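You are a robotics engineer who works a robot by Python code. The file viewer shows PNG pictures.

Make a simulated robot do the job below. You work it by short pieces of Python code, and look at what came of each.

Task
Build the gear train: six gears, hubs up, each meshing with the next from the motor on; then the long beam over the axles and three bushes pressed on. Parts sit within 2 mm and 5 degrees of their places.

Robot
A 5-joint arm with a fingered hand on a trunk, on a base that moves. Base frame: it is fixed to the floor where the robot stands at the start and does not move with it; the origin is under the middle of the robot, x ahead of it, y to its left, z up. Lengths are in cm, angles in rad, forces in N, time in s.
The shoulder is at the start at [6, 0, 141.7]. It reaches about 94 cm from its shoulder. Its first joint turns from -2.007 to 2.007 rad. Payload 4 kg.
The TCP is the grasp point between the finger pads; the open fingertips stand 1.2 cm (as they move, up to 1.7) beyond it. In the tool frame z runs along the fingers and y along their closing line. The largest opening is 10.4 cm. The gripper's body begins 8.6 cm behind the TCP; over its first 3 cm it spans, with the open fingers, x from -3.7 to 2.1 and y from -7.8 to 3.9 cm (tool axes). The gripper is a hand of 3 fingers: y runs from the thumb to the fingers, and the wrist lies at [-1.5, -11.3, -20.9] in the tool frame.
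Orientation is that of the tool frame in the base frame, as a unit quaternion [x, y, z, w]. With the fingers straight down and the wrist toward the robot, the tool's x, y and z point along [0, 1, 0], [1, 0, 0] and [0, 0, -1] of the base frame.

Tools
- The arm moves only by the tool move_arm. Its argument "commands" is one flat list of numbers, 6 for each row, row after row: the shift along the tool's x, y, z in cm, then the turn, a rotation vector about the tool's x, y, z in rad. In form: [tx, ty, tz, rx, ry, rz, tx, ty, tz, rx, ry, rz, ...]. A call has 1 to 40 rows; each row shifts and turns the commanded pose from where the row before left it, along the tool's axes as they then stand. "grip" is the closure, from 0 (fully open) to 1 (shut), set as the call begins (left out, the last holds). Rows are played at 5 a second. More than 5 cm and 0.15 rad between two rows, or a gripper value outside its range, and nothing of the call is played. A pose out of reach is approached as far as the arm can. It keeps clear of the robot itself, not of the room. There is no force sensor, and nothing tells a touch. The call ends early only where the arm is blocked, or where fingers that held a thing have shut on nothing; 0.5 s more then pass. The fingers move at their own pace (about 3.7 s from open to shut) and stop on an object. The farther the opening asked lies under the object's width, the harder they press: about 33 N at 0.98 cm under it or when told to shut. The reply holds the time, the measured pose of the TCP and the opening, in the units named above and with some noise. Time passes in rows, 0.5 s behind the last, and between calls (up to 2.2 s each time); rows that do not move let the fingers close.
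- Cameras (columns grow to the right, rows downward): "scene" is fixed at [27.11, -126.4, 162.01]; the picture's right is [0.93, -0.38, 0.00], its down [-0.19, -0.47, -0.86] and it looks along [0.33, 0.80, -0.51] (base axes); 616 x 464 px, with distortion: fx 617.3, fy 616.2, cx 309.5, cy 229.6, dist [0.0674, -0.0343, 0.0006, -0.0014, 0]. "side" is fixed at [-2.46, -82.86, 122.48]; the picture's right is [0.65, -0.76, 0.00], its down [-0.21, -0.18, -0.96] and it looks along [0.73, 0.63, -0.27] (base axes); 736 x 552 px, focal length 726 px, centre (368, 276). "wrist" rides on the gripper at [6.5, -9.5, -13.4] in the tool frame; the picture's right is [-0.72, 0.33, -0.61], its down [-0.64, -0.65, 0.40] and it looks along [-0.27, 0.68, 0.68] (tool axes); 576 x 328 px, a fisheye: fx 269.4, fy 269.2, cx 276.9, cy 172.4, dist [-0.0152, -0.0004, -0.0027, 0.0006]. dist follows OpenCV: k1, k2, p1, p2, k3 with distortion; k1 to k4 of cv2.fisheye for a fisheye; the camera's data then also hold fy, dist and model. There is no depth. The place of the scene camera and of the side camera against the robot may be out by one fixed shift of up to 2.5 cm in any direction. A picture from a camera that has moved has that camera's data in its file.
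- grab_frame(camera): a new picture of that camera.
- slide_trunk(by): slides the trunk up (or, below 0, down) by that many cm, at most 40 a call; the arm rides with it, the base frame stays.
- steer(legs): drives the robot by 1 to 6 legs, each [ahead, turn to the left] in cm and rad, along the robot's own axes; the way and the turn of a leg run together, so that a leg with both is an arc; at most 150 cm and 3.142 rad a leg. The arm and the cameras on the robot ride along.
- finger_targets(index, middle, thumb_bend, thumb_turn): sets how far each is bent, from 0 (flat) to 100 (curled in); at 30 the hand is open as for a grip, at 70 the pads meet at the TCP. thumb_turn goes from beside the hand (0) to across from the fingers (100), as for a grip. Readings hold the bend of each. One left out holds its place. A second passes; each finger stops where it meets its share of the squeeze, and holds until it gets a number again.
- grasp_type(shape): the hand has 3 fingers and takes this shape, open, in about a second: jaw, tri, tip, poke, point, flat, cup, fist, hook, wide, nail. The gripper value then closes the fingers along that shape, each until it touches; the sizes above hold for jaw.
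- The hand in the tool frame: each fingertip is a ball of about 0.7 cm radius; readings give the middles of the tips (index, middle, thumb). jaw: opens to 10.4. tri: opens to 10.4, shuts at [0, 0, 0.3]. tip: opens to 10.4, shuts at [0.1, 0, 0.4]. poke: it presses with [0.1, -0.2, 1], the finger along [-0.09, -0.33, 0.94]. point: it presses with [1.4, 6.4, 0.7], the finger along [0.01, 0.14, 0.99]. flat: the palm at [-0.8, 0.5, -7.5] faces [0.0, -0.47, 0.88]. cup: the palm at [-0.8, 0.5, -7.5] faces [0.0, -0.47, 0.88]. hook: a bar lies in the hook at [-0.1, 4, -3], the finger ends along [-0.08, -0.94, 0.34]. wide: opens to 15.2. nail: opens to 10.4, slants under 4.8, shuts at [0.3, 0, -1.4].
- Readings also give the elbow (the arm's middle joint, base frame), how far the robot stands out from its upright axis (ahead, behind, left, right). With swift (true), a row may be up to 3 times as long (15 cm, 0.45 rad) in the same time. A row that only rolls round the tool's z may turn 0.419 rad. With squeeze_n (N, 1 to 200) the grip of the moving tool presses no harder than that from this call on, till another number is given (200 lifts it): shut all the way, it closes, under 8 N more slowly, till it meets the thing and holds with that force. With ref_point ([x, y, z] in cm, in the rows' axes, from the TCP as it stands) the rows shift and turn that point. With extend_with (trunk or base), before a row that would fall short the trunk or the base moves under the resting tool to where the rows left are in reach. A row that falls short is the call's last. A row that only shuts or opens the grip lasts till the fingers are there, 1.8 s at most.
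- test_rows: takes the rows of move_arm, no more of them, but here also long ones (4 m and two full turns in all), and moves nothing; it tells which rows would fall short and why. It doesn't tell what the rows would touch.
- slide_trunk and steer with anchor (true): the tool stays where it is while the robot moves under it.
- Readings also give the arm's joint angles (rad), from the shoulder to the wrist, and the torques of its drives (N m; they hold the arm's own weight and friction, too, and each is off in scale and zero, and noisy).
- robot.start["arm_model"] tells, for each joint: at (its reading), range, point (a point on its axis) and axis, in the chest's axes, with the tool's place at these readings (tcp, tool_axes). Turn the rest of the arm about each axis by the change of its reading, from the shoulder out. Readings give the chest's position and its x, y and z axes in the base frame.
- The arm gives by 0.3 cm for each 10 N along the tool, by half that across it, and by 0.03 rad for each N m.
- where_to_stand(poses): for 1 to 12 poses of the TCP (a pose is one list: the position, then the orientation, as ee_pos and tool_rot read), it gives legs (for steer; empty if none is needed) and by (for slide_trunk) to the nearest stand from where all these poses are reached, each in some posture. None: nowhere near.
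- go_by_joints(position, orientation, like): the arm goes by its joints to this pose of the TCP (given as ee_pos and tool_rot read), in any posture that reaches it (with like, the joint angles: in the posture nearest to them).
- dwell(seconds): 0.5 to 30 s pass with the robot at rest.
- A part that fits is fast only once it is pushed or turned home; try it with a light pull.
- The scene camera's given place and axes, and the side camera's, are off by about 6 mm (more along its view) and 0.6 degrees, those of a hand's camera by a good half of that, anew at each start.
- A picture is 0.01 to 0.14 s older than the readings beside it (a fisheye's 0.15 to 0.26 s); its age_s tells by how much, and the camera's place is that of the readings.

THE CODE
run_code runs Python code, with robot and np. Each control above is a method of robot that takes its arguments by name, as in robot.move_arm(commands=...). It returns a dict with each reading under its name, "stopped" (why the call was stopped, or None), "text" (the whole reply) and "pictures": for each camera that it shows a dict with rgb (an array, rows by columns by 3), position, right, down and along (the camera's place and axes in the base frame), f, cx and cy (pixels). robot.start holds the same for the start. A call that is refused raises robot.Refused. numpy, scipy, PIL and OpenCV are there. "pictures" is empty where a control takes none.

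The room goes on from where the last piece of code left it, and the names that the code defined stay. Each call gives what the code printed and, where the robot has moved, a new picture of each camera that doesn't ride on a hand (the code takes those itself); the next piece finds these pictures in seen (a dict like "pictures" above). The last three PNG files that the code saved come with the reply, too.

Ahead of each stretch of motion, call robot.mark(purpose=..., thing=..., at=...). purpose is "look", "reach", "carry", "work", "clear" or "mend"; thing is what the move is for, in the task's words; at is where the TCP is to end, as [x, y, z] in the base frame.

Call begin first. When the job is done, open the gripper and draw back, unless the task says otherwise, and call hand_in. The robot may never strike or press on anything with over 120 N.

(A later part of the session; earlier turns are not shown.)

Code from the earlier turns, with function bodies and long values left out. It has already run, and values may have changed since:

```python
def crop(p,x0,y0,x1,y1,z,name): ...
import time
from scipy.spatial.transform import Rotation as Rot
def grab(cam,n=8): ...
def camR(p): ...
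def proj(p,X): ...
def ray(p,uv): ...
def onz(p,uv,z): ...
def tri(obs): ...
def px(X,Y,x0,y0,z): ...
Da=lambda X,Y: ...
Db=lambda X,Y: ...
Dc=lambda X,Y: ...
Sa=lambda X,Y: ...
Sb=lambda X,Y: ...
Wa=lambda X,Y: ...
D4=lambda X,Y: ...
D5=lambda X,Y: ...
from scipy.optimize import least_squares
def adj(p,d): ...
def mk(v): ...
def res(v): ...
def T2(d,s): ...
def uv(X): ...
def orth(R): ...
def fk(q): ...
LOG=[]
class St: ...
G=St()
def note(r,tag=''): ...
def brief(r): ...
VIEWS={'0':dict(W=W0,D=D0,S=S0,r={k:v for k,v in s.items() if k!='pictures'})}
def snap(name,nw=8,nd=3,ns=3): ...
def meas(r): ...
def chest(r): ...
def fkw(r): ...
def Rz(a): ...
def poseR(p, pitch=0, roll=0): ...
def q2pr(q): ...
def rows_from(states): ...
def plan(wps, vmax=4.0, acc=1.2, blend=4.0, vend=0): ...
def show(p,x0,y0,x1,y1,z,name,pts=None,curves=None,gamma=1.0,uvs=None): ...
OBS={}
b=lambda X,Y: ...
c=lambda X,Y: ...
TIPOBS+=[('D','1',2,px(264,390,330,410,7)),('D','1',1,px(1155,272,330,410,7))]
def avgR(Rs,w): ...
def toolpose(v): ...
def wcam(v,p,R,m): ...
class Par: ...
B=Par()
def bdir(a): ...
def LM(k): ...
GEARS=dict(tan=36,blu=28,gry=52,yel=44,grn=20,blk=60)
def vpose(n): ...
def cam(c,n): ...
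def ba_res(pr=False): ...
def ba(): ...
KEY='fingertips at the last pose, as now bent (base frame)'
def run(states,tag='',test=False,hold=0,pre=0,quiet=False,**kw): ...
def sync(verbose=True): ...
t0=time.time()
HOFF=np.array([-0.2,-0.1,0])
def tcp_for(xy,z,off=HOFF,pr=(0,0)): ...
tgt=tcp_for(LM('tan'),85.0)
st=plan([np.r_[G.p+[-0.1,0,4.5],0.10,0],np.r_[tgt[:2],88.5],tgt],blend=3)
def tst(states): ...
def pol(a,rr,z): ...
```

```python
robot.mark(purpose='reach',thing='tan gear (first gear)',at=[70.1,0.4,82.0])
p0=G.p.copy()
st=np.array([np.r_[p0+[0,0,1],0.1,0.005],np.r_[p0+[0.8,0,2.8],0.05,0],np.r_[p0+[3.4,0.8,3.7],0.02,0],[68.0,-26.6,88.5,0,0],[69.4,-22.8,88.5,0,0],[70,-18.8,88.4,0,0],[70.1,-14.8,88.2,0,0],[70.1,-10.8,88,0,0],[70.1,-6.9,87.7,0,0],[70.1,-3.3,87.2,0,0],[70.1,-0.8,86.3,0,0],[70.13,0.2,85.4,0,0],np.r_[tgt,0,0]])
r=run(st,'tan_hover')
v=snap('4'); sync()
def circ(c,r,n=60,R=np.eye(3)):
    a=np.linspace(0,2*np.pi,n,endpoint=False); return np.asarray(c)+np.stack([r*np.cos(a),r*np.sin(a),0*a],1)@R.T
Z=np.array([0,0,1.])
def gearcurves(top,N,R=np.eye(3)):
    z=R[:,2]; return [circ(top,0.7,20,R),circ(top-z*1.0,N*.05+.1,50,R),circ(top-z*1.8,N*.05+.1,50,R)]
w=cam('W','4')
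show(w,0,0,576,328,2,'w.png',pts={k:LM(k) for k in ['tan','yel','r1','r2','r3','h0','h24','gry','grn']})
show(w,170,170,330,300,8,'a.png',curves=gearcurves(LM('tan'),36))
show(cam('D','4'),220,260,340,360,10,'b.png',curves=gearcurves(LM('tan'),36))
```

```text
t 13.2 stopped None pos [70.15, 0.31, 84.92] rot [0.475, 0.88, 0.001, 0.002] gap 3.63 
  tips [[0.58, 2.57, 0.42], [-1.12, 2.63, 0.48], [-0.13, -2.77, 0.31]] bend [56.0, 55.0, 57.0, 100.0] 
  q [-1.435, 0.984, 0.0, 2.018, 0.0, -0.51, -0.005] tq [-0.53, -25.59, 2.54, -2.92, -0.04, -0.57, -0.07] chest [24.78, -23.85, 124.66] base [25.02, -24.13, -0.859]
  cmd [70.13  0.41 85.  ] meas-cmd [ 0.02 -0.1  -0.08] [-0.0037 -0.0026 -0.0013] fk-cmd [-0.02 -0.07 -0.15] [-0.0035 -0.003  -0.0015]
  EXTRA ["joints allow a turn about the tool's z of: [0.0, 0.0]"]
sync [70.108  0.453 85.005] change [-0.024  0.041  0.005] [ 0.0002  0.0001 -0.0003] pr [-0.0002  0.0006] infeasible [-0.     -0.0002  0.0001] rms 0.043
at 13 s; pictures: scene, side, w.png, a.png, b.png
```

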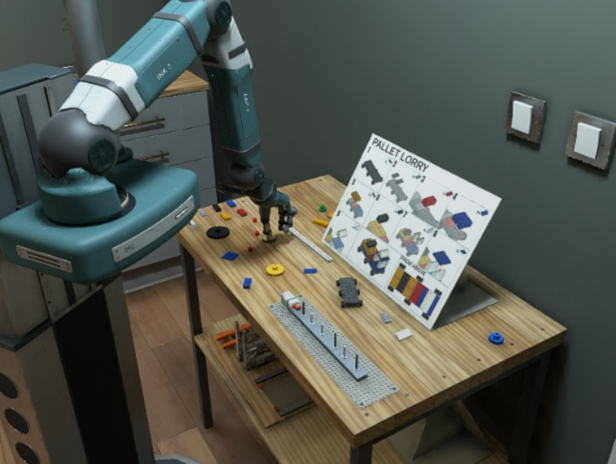

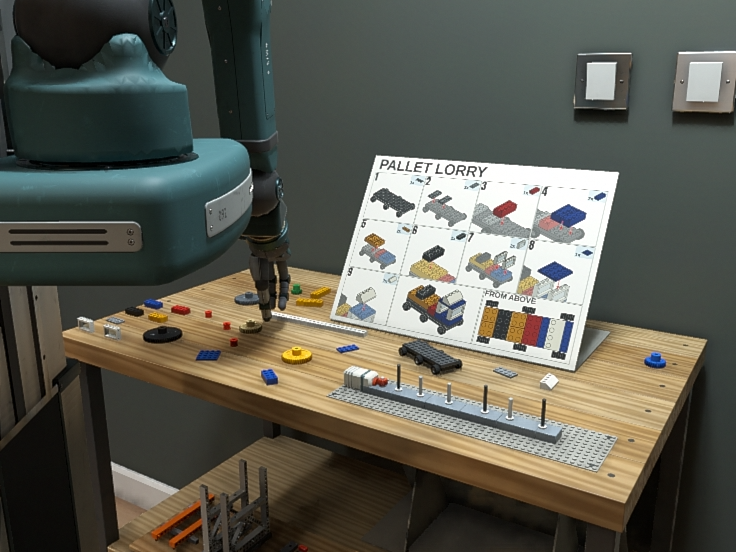

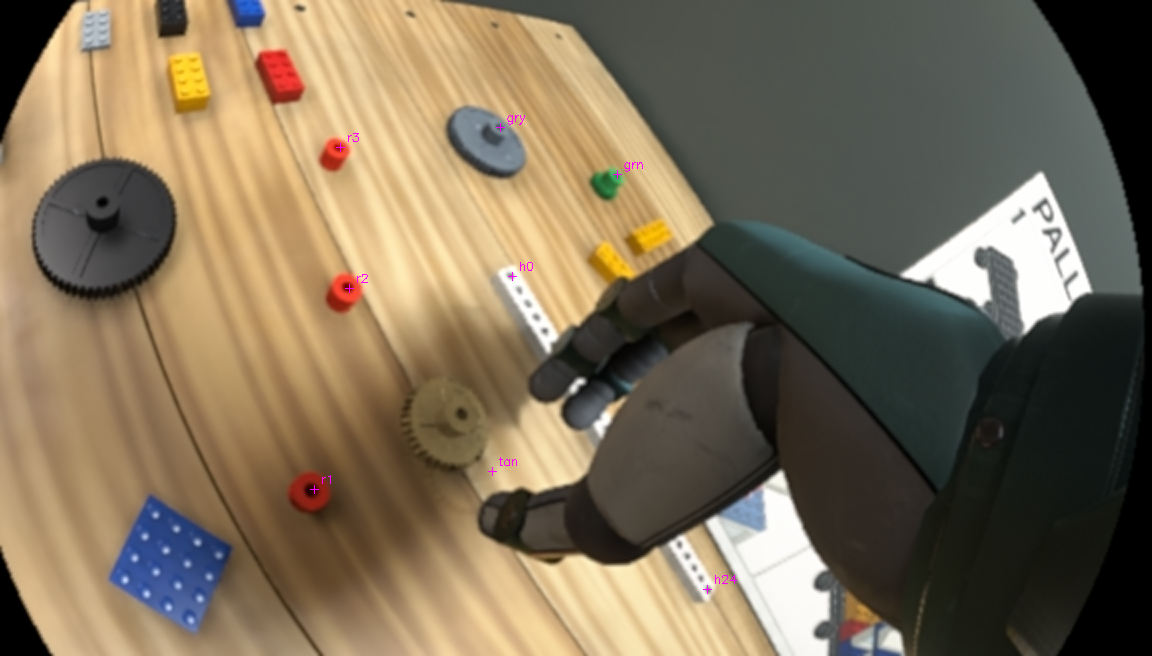

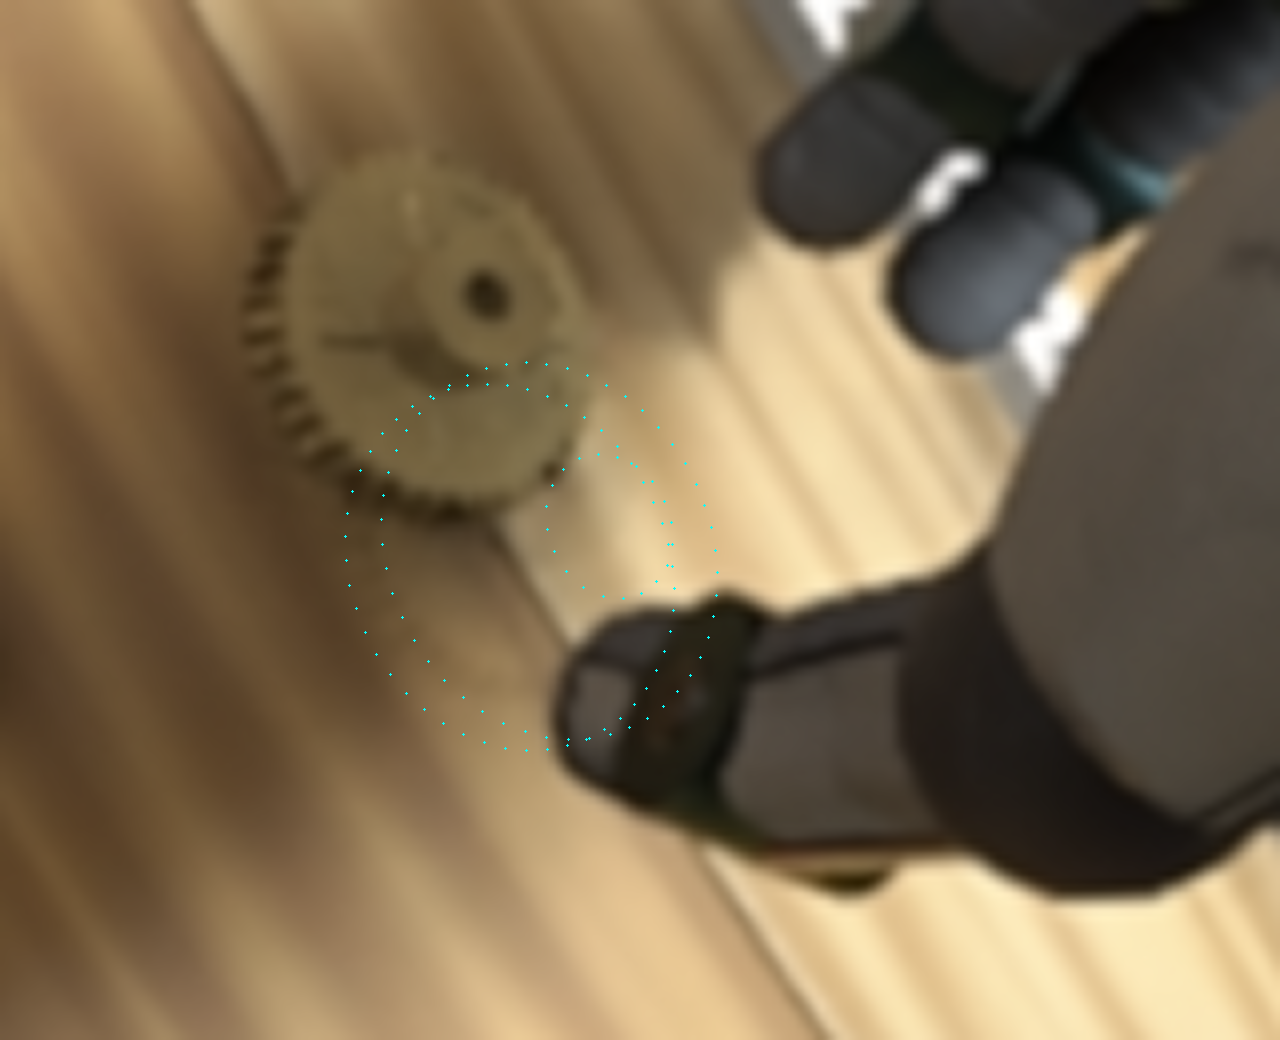

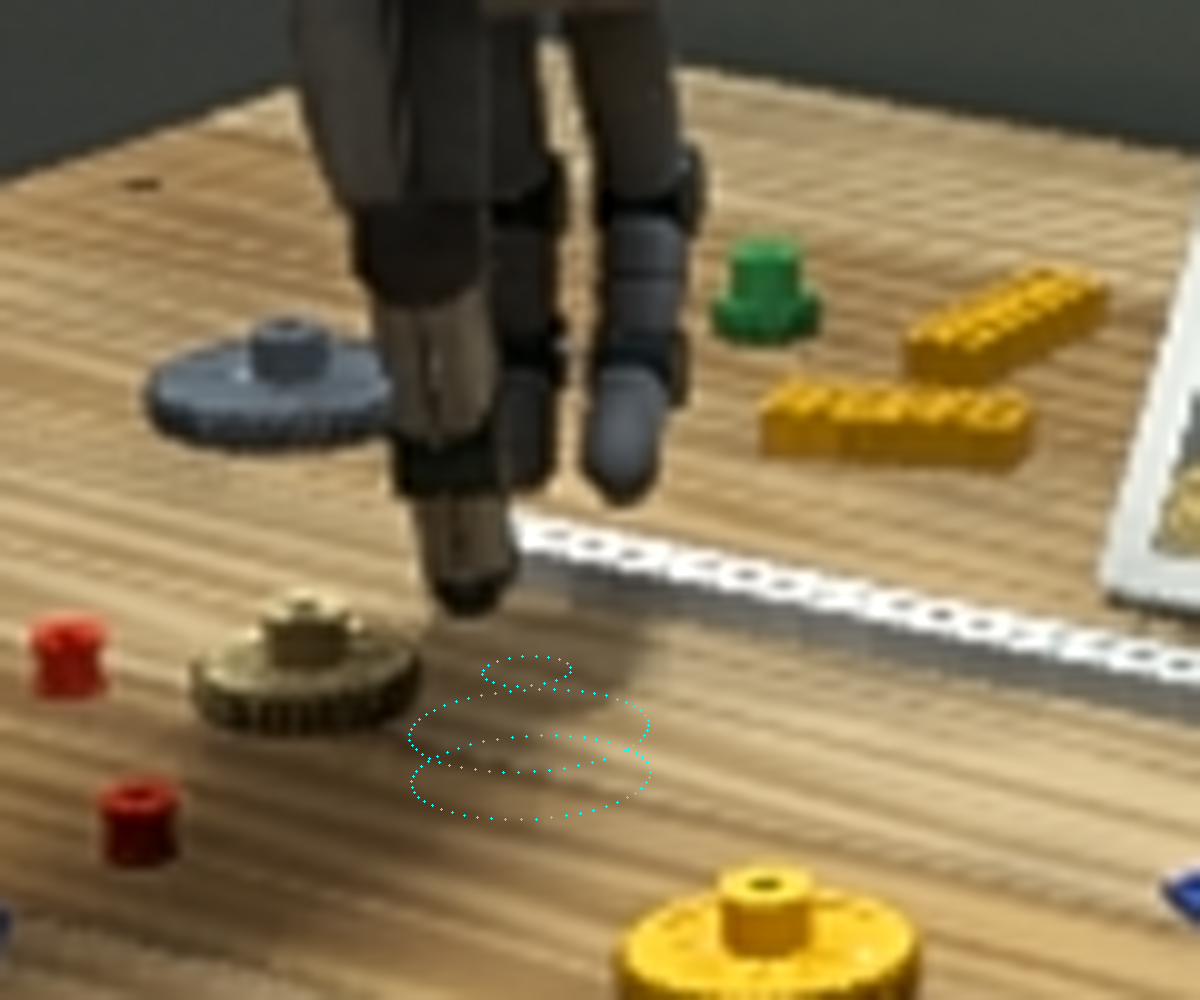

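```python
print(onz(cam('W','4'),px(486,295,170,170,8),81.73), onz(cam('D','4'),px(307,607,220,260,10),81.73), VIEWS['4']['W']['age_s'],VIEWS['4']['D']['age_s'],VIEWS['4']['S']['age_s'])
v=snap('4b')
print(v['W']['age_s'])
show(cam('W','4b'),170,170,330,300,6,'a.png')
show(cam('D','4b'),220,260,340,360,8,'b.png')
show(cam('S','4b'),220,190,340,290,8,'c.png')
```

```text
[[69.94088282  2.64103718 81.73      ]] [[69.89624451  5.23862293 81.73      ]] 0.23 0.036 0.037
0.23
at 13 s; pictures: a.png, b.png, c.png
```

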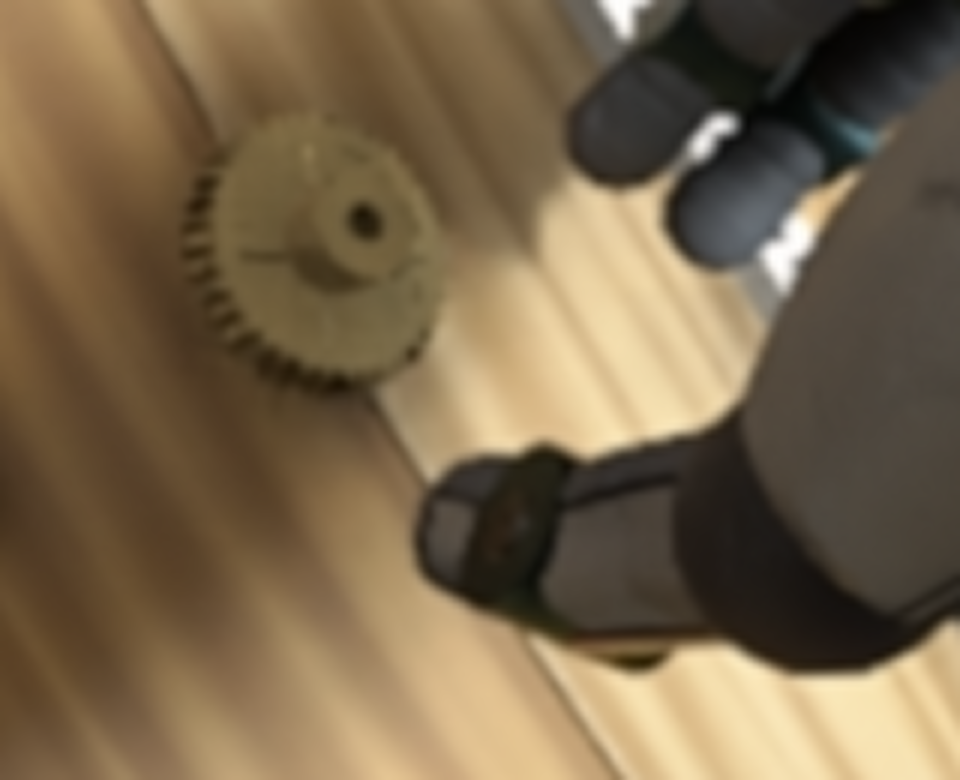

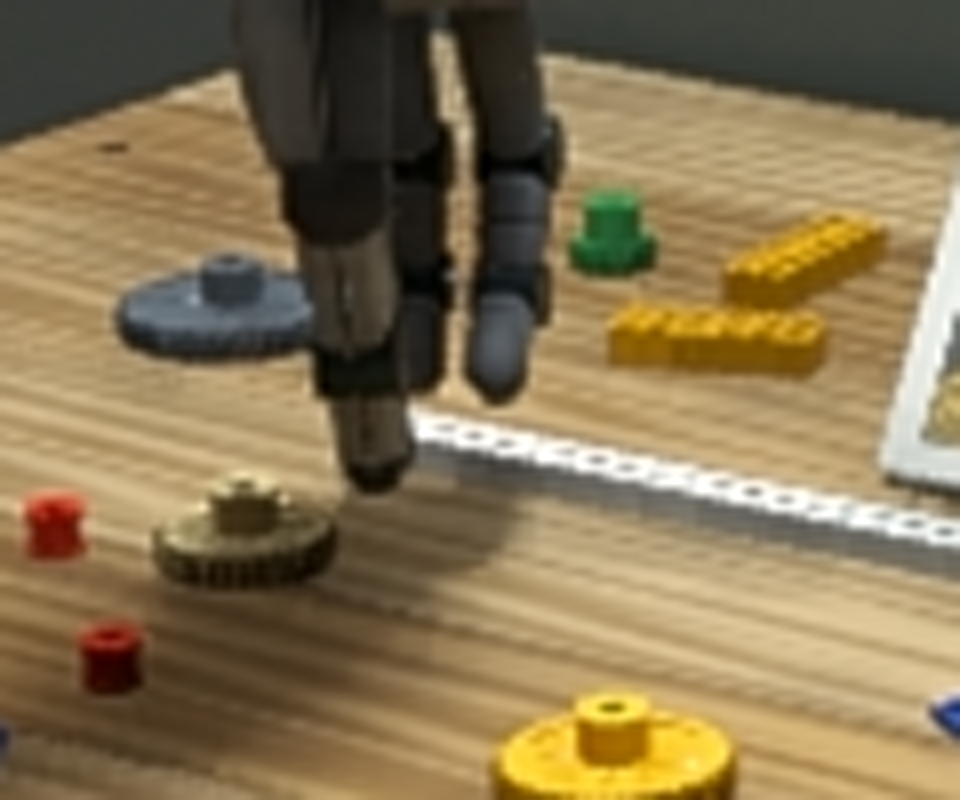

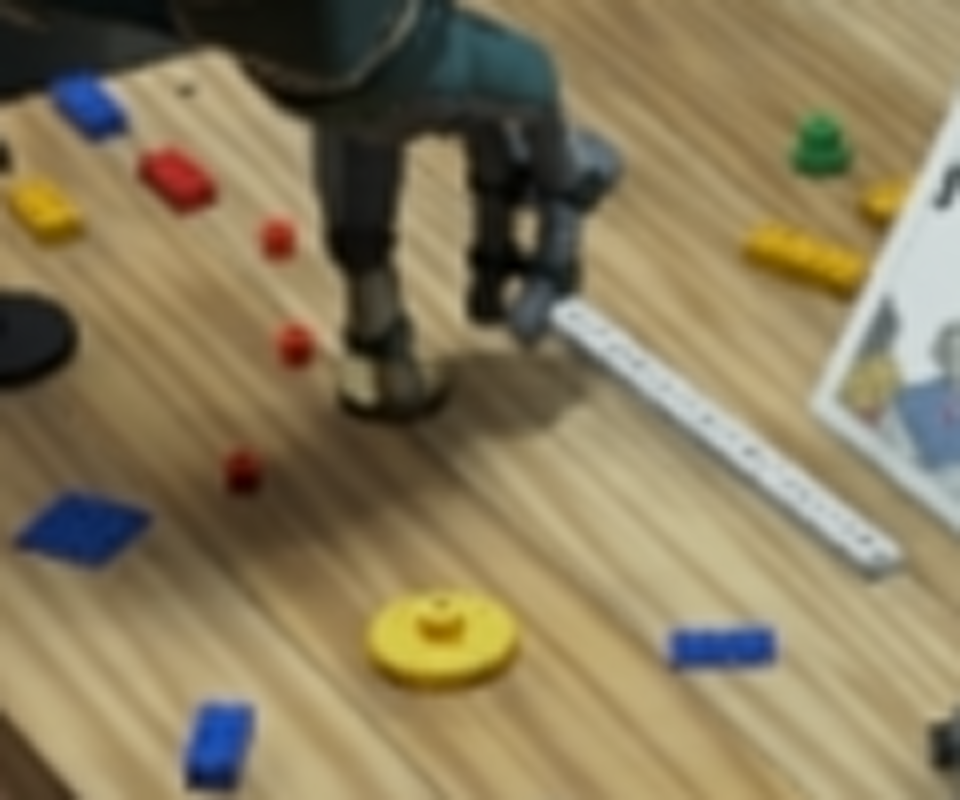

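```python
r=note(robot.dwell(seconds=1.0),'dwell'); brief(r)
v=snap('5')
show(cam('W','5'),0,0,400,328,4,'a.png',gamma=.8)
show(cam('D','5'),190,260,340,360,8,'b.png')
show(cam('W','5'),130,120,290,270,8,'c.png',gamma=.8)
```

```text
t 14.4 stopped None pos [70.11, 0.33, 84.91] rot [0.475, 0.88, 0.001, 0.001] gap 3.63 
  tips [[0.58, 2.57, 0.42], [-1.12, 2.63, 0.48], [-0.13, -2.77, 0.31]] bend [56.0, 55.0, 57.0, 100.0] 
  q [-1.436, 0.986, 0.0, 2.019, 0.0, -0.51, -0.003] tq [-0.24, -24.38, 2.58, -3.31, -0.03, -0.51, -0.11] chest [24.77, -23.86, 124.66] base [25.02, -24.13, -0.859]
at 14 s; pictures: scene, side, a.png, b.png, c.png
```

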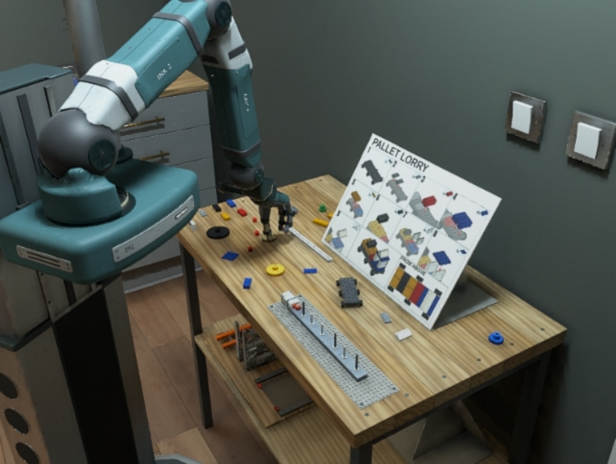

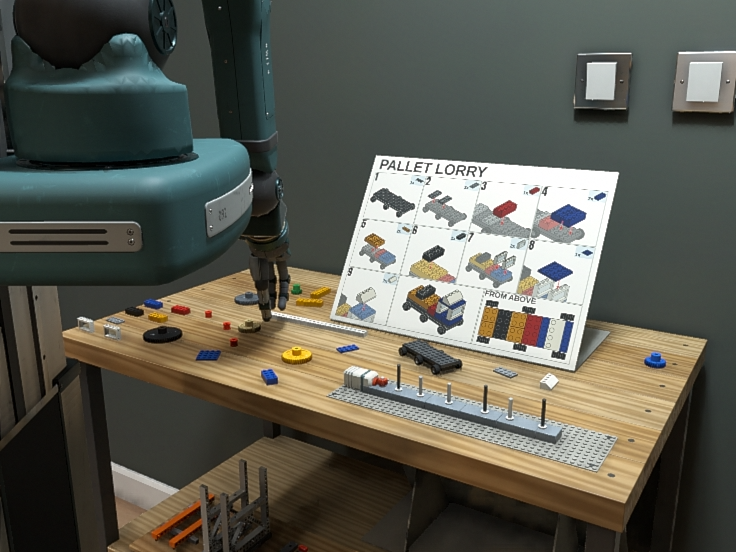

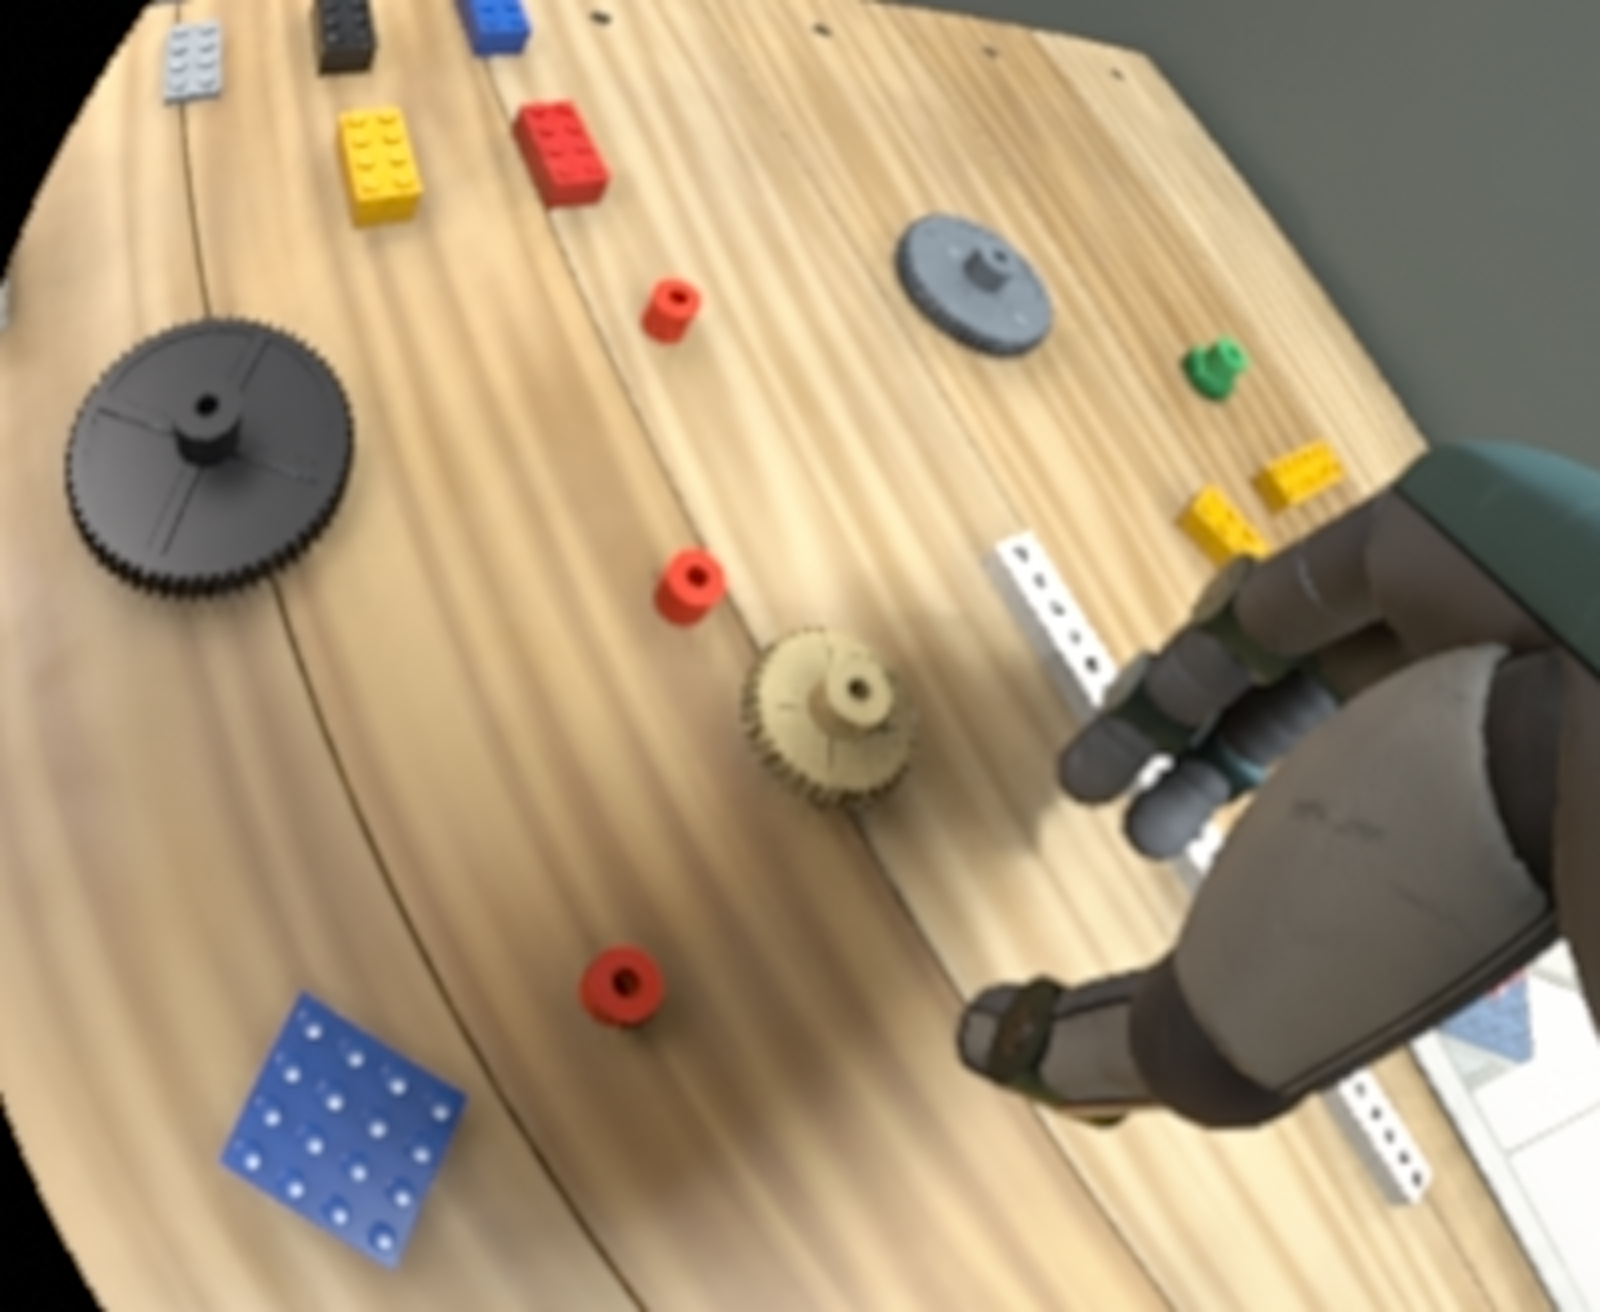

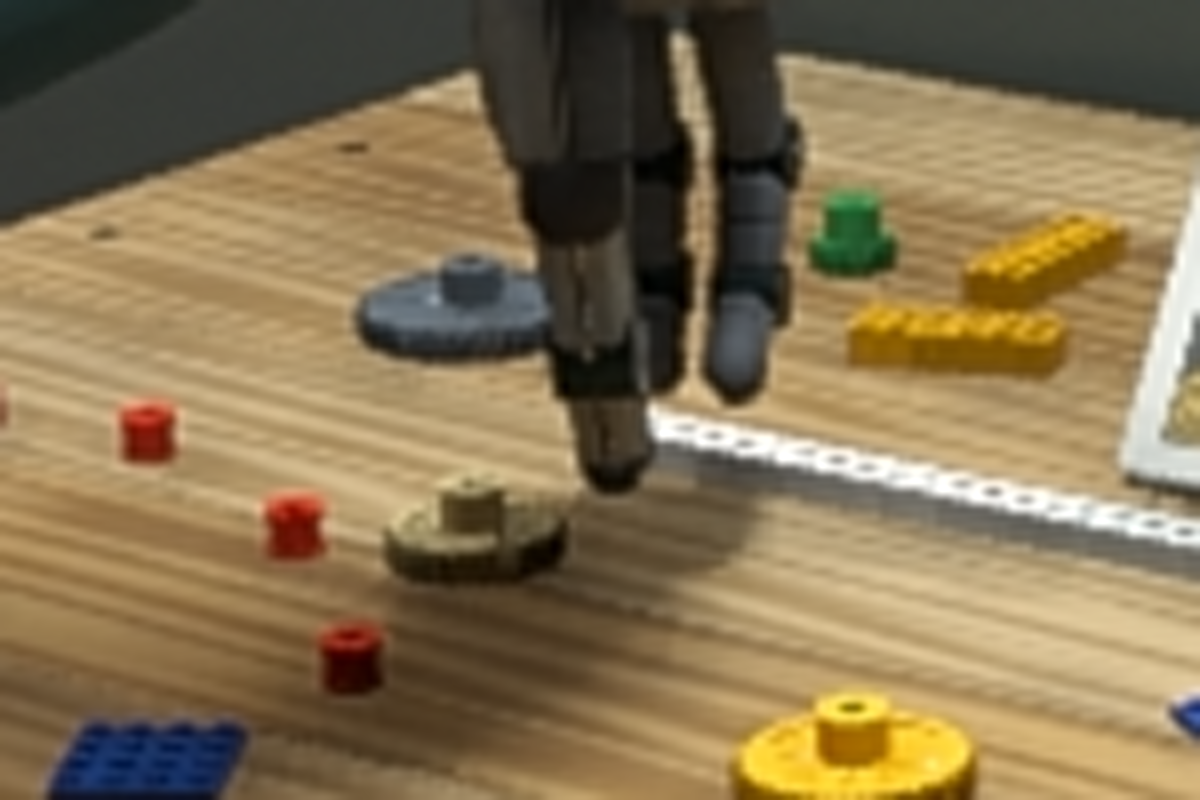

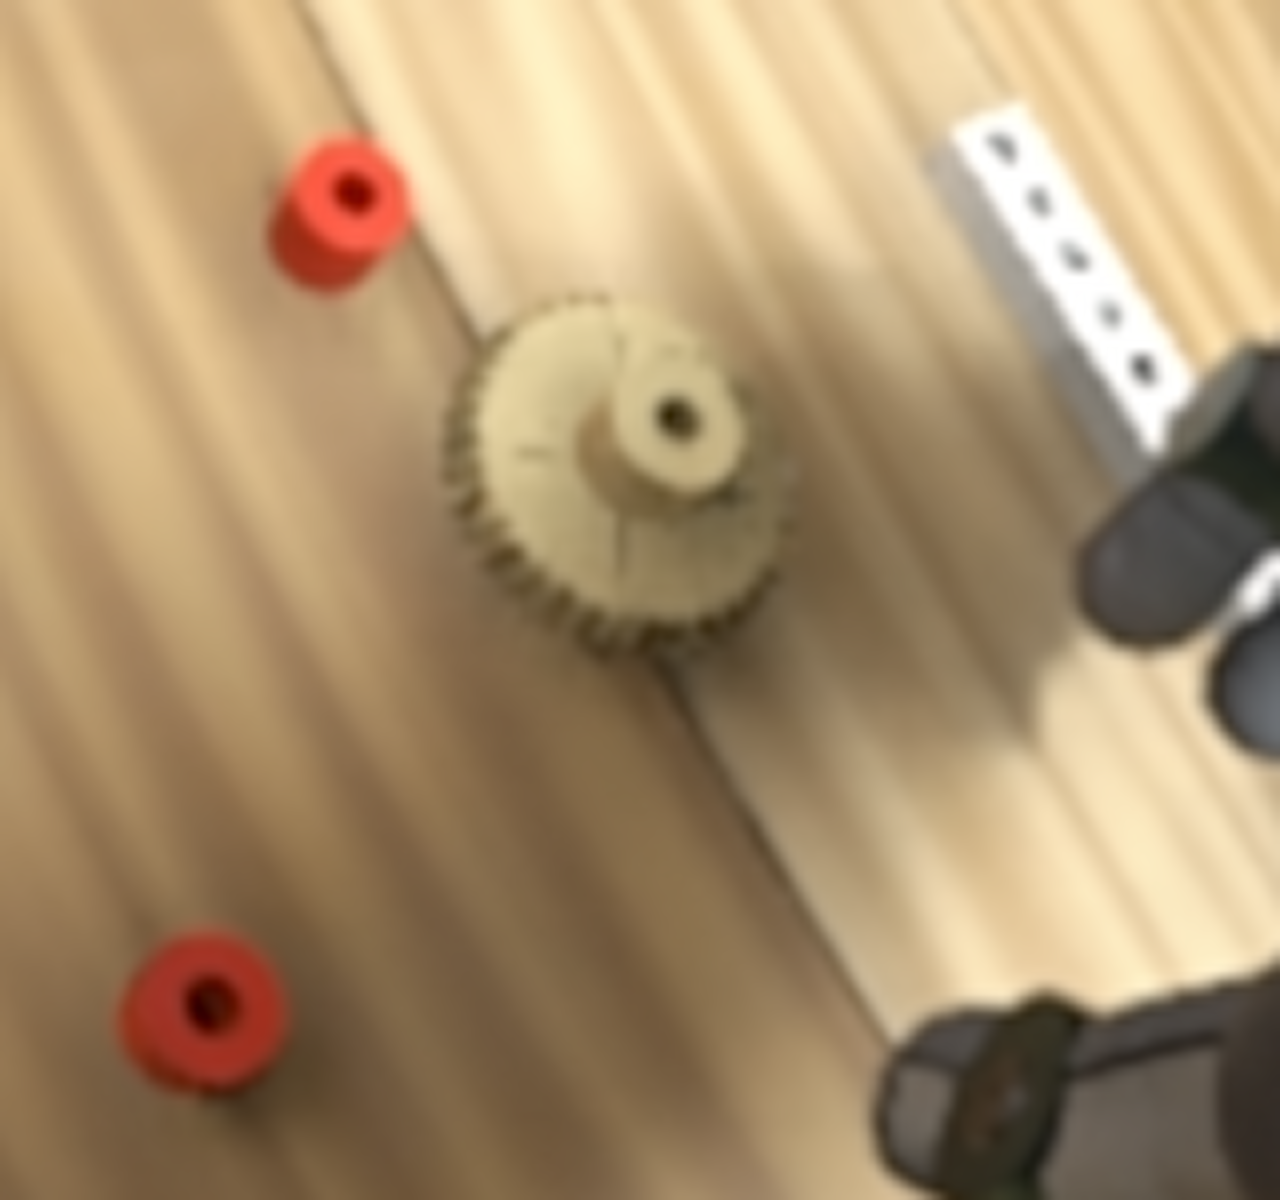

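```python
from scipy import ndimage as ndi
def blob(p,u,rad=4.0):
    g=p['f32'].max(2); u=np.array(u,float)
    for it in range(4):
        yy,xx=np.mgrid[-rad:rad+.01:.25,-rad:rad+.01:.25]; m=np.hypot(xx,yy)<=rad
        val=ndi.map_coordinates(g,[yy+u[1],xx+u[0]],order=3,mode='nearest')
        ring=np.median(val[m&(np.hypot(xx,yy)>rad*.85)]); lo=val[np.hypot(xx,yy)<rad*.6].min()
        w=np.clip(((ring-val)/(ring-lo)-0.3)/0.3,0,1)*m
        u=u+[(w*xx).sum()/w.sum(),(w*yy).sum()/w.sum()]
    return u
a=lambda X,Y:px(X,Y,0,0,4); W=VIEWS['5']['W']
o5=dict(blk=blob(W,a(207,404),4.5),r1=blob(W,a(625,982),6),r2=blob(W,a(697,576),4),r3=blob(W,a(678,296),3),tan2=blob(W,a(858,689),4.5),gry=a(1000,257),grn=a(1232,350),h0=blob(W,a(1021,553),3),h4=blob(W,a(1092,664),3.3),h24=blob(W,a(1416,1179),2.6),h20=blob(W,a(1362,1090),2.6))
print(o5)
OBS[('W','5')]=o5; OBS[('D','5')]=dict(tan2=px(471,484,190,260,8))
GEARS['tan2']=36; B.add('tan2',[69.9,5.5])
TIPOBS+=[('D','4',1,px(622,455,220,260,10)),('D','4',2,px(467,565,220,260,10))]
ba()
print(cam('W','5')['position'])
w=cam('W','5')
show(w,10,70,100,160,12,'a.png',curves=gearcurves(LM('blk'),60),gamma=.6)
show(cam('W','3'),25,35,100,100,14,'b.png',curves=gearcurves(LM('yel'),44))
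show(w,150,60,240,210,8,'c.png',curves=gearcurves(LM('tan2'),36)+[circ(LM(k)-Z*h,0.6,16) for k in('r2','r3') for h in (0,1.2)])
```

```text
{'blk': array([ 51.31050896, 100.91360204]), 'r1': array([155.86243315, 245.17555104]), 'r2': array([173.84916687, 143.71004158]), 'r3': array([169.19183728,  73.81362695]), 'tan2': array([214.20522691, 171.95551244]), 'gry': array([249.625,  63.875]), 'grn': array([307.625,  87.125]), 'h0': array([254.94026573, 137.89725719]), 'h4': array([272.42512723, 165.62965598]), 'h24': array([353.7270691 , 294.25349715]), 'h20': array([339.59350978, 271.88809117])}
cost 61.337457153989924
D 0 rms 0.19 {'t6': [0.1, 0.5], 'sg1': [-0.3, -0.6]}
S 0 rms 0.17 {}
W 0 rms 0.34 {'b2': [-0.6, 0.1], 'b3': [-0.9, 0.0], 't6': [0.9, -0.4], 'grn': [0.0, -0.6]}
W 2 rms 0.25 {'t4': [0.6, -0.4], 'pin': [0.2, -0.5]}
W 3 rms 0.20 {'t1': [0.5, -0.3]}
W 5 rms 0.13 {}
D 5 rms 0.20 {}
tip W 3 0 [-0.4  0.1]
tip W 3 1 [-0.8  0.6]
tip D 3 0 [-0.5 -0.9]
tip D 3 1 [ 1.  -0.7]
tip D 3 2 [-0.4 -1.1]
tip D 0 2 [0.2 0.4]
tip D 1 2 [1.1 1.2]
tip D 1 1 [-1.  -0.9]
tip D 4 1 [0.1 0.5]
tip D 4 2 [ 0.8 -0.9]
D [0.0967, -0.2909, -0.2879, 0.0034, 0.0026, 0.0042] [0.368, 0.367, 0.395, 0.001, 0.001, 0.001]
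S [-0.0823, 0.3025, 0.1287, 0.0173, 0.0027, -0.0069] [0.376, 0.368, 0.397, 0.002, 0.003, 0.001]
sh [0.0957, 0.0691, -1.0928] [0.387, 0.373, 0.409]
m [-0.035, -0.1342, -0.1871, 0.0044, -0.0011, -0.0008] [0.047, 0.052, 0.057, 0.001, 0.001, 0.001]
board [65.2965, -29.3871, 81.49, 0.1501] [0.053, 0.048, 0.055, 0.002]
hts [3.2676, 2.4148, 0.9991] [0.024, 0.026, 0.034]
gz [81.7168] [0.064]
rz [81.1249] [0.066]
beam [78.0472, -1.2149, 80.8035, 0.1803] [0.07, 0.057, 0.071, 0.003]
pz [80.1215] [0.059]
tan [70.0947, 0.1505] [0.068, 0.07]
blu [98.1852, -50.4423] [0.19, 0.105]
gry [79.6634, 17.3102] [0.096, 0.088]
yel [66.1578, -9.5039] [0.06, 0.058]
grn [88.8499, 14.3542] [0.109, 0.091]
blk [58.5274, 13.4734] [0.065, 0.07]
r1 [63.5829, 1.8817] [0.062, 0.051]
r2 [67.6389, 8.6813] [0.069, 0.061]
r3 [69.3742, 15.8338] [0.078, 0.078]
c1 [59.7252, -21.7503] [0.054, 0.05]
c2 [68.4105, -20.5103] [0.068, 0.056]
c3 [65.0148, -56.5098] [0.087, 0.064]
c4 [73.6434, -55.2018] [0.098, 0.07]
sg1 [81.5704, -1.5246, 80.4753] [0.105, 0.092, 0.095]
tc1 [48.0981, 27.9871, 79.9779] [0.162, 0.366, 0.162]
v0 [-0.0004, -0.0099, -0.0043, 0.0009, 0.0001, -0.0004] [0.038, 0.039, 0.038, 0.001, 0.001, 0.001]
v1 [-0.0012, -0.0038, 0.004, 0.0002, 0.0, 0.0] [0.043, 0.042, 0.042, 0.001, 0.001, 0.001]
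v3 [-0.033, 0.0073, 0.0549, 0.0003, -0.0002, 0.0003] [0.033, 0.03, 0.034, 0.001, 0.001, 0.001]
v2 [0.0065, 0.003, -0.0741, -0.0011, 0.0006, 0.0006] [0.034, 0.032, 0.039, 0.001, 0.001, 0.001]
tan2 [69.7779, 5.535] [0.069, 0.058]
v5 [0.0415, -0.0044, 0.0171, 0.0005, -0.0004, -0.0002] [0.043, 0.037, 0.038, 0.001, 0.001, 0.001]
v4 [-0.0117, 0.0077, -0.005, 0.0, -0.0, -0.0] [0.044, 0.044, 0.043, 0.001, 0.001, 0.001]
[58.46512435  0.49507643 98.3889102 ]
at 14 s; pictures: a.png, b.png, c.png
```

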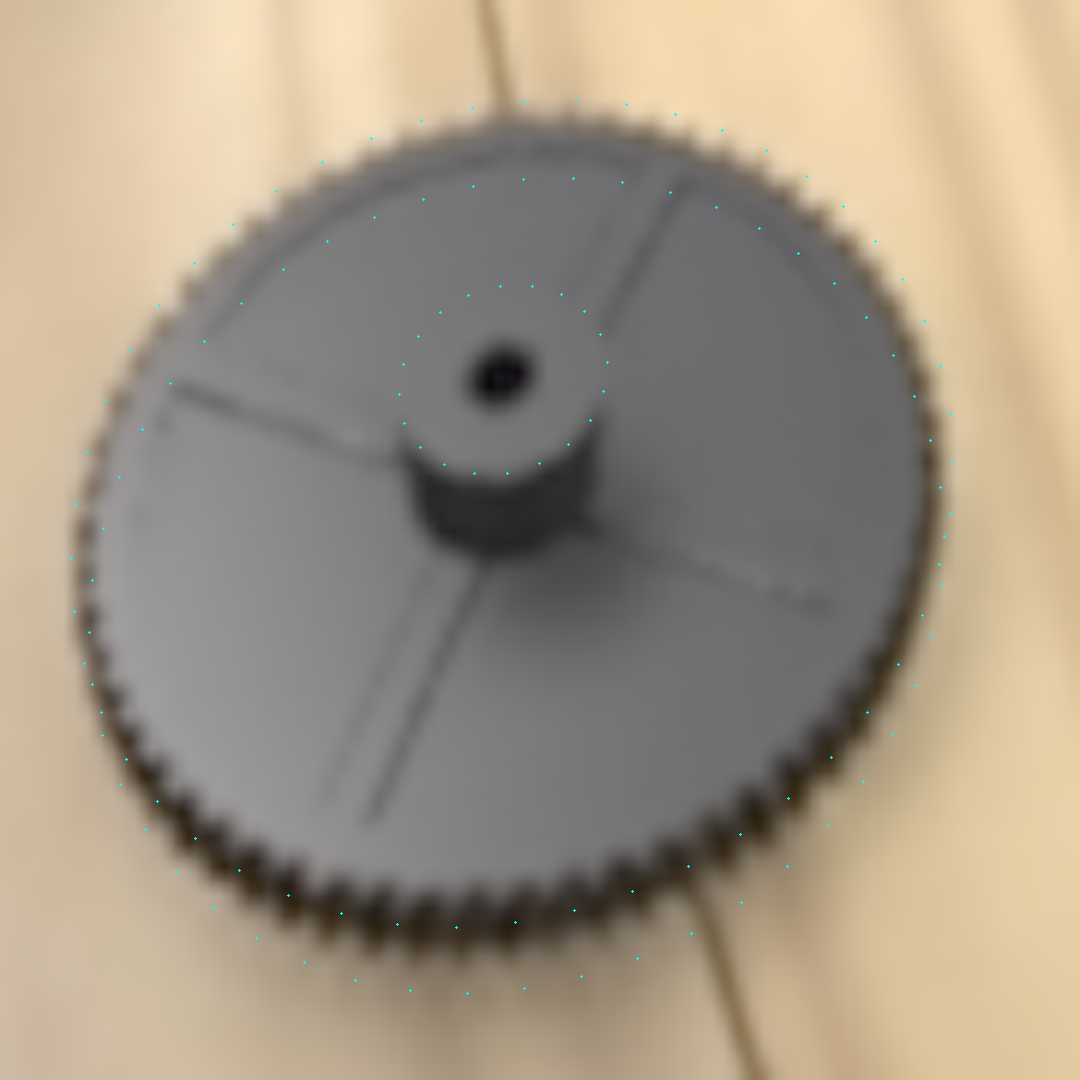

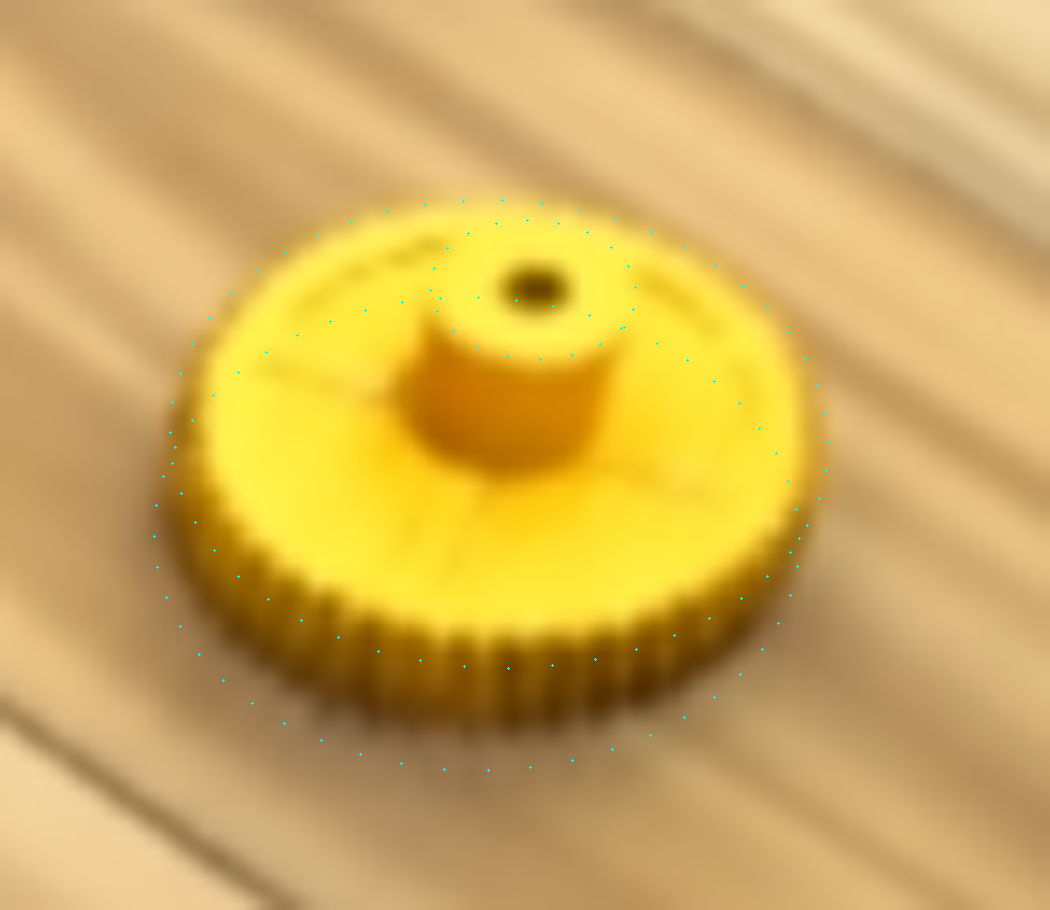

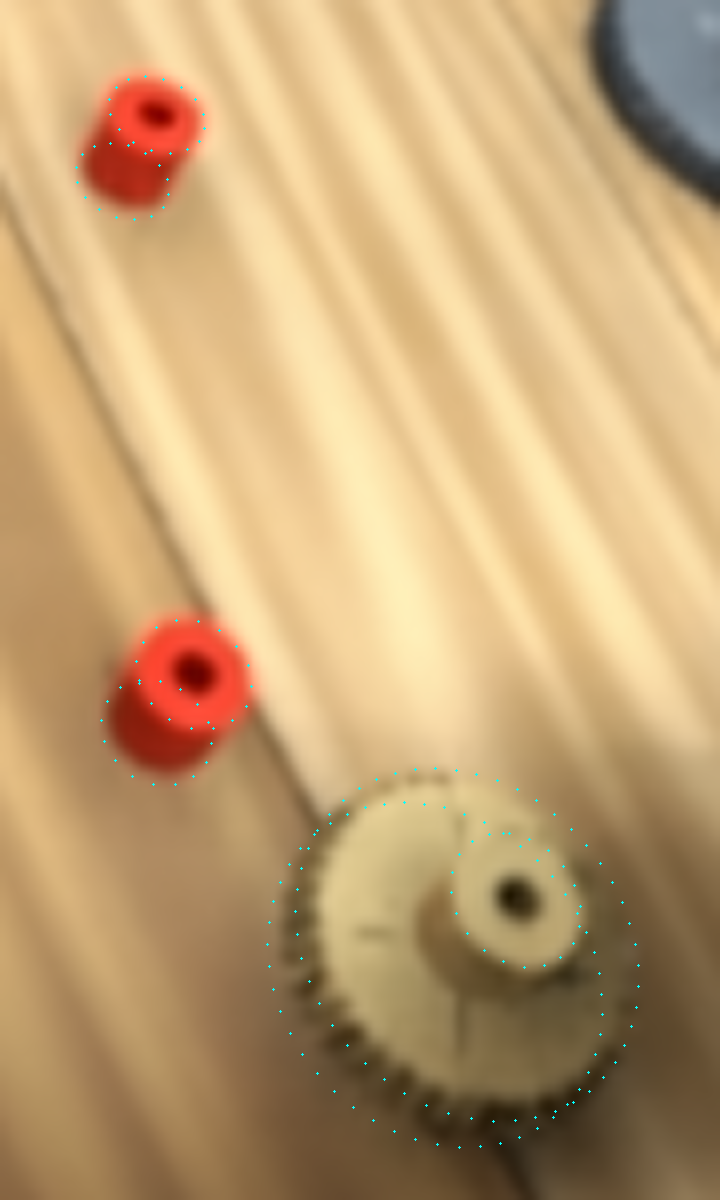

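```python
HOFF=np.array([-0.26,0.12,0])
def gearcurves(top,N,R=np.eye(3)):
    z=R[:,2]; return [circ(top,0.7,20,R),circ(top,0.25,8,R),circ(top-z*1.0,N*.05+.05,50,R),circ(top-z*1.6,N*.05+.05,50,R)]
tgt=tcp_for(LM('tan2'),81.92)+[0,0.08,0.11]
robot.mark(purpose='reach',thing='tan gear (first gear)',at=tgt.tolist())
st=plan([np.r_[tgt[:2],84.6],tgt],blend=1.5,acc=0.8,vmax=2.5)
r=run(st,'tan_down',hold=1)
v=snap('6')
def look(n,top,N,R=np.eye(3),extra=[],zs=(9,14,14),gamma=.75,ov=True,ctr=None):
    ims=[]
    for c,z,h in zip('WDS',zs,(52,33,24)):
        p=cam(c,n); u=proj(p,top-Z*1.2 if ctr is None else ctr)[0].round()
        if c=='W': u[1]=min(u[1],328-h)
        z=int(round(936/(2*h)))
        show(p,u[0]-h*1.15,u[1]-h,u[0]+h*1.15,u[1]+h,z,c+'.png',curves=(gearcurves(top,N,R) if N else [])+extra if ov else None,gamma=gamma)
        print(c,'crop',int(u[0]-h*1.15),int(u[1]-h),z)
look('6',LM('tan2'),36)
p,R=vpose('6'); print('hub top in tool',R.T@(LM('tan2')-p))
```

```text
t 15.8 stopped None pos [69.76, 5.75, 82.06] rot [0.437, 0.899, -0.001, -0.001] gap 3.63 
  tips [[0.58, 2.57, 0.42], [-1.12, 2.63, 0.48], [-0.13, -2.77, 0.31]] bend [56.0, 55.0, 57.0, 100.0] 
  q [-1.525, 1.089, 0.0, 1.864, 0.0, -0.456, 0.003] tq [-0.36, -26.71, 2.53, -3.41, -0.03, -0.58, -0.08] chest [24.78, -23.86, 124.66] base [25.02, -24.14, -0.859]
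  cmd [69.73  5.83 82.03] meas-cmd [ 0.03 -0.08  0.03] [0.0027 0.0009 0.0029] fk-cmd [ 0.02  0.02 -0.03] [0.0015 0.0018 0.0041]
  EXTRA ["joints allow a turn about the tool's z of: [0.0, 0.0]"]
W crop 198 180 9
D crop 211 294 14
S crop 240 213 20
hub top in tool [-0.20918859 -0.16753143  0.34948244]
at 16 s; pictures: scene, side, W.png, D.png, S.png
```

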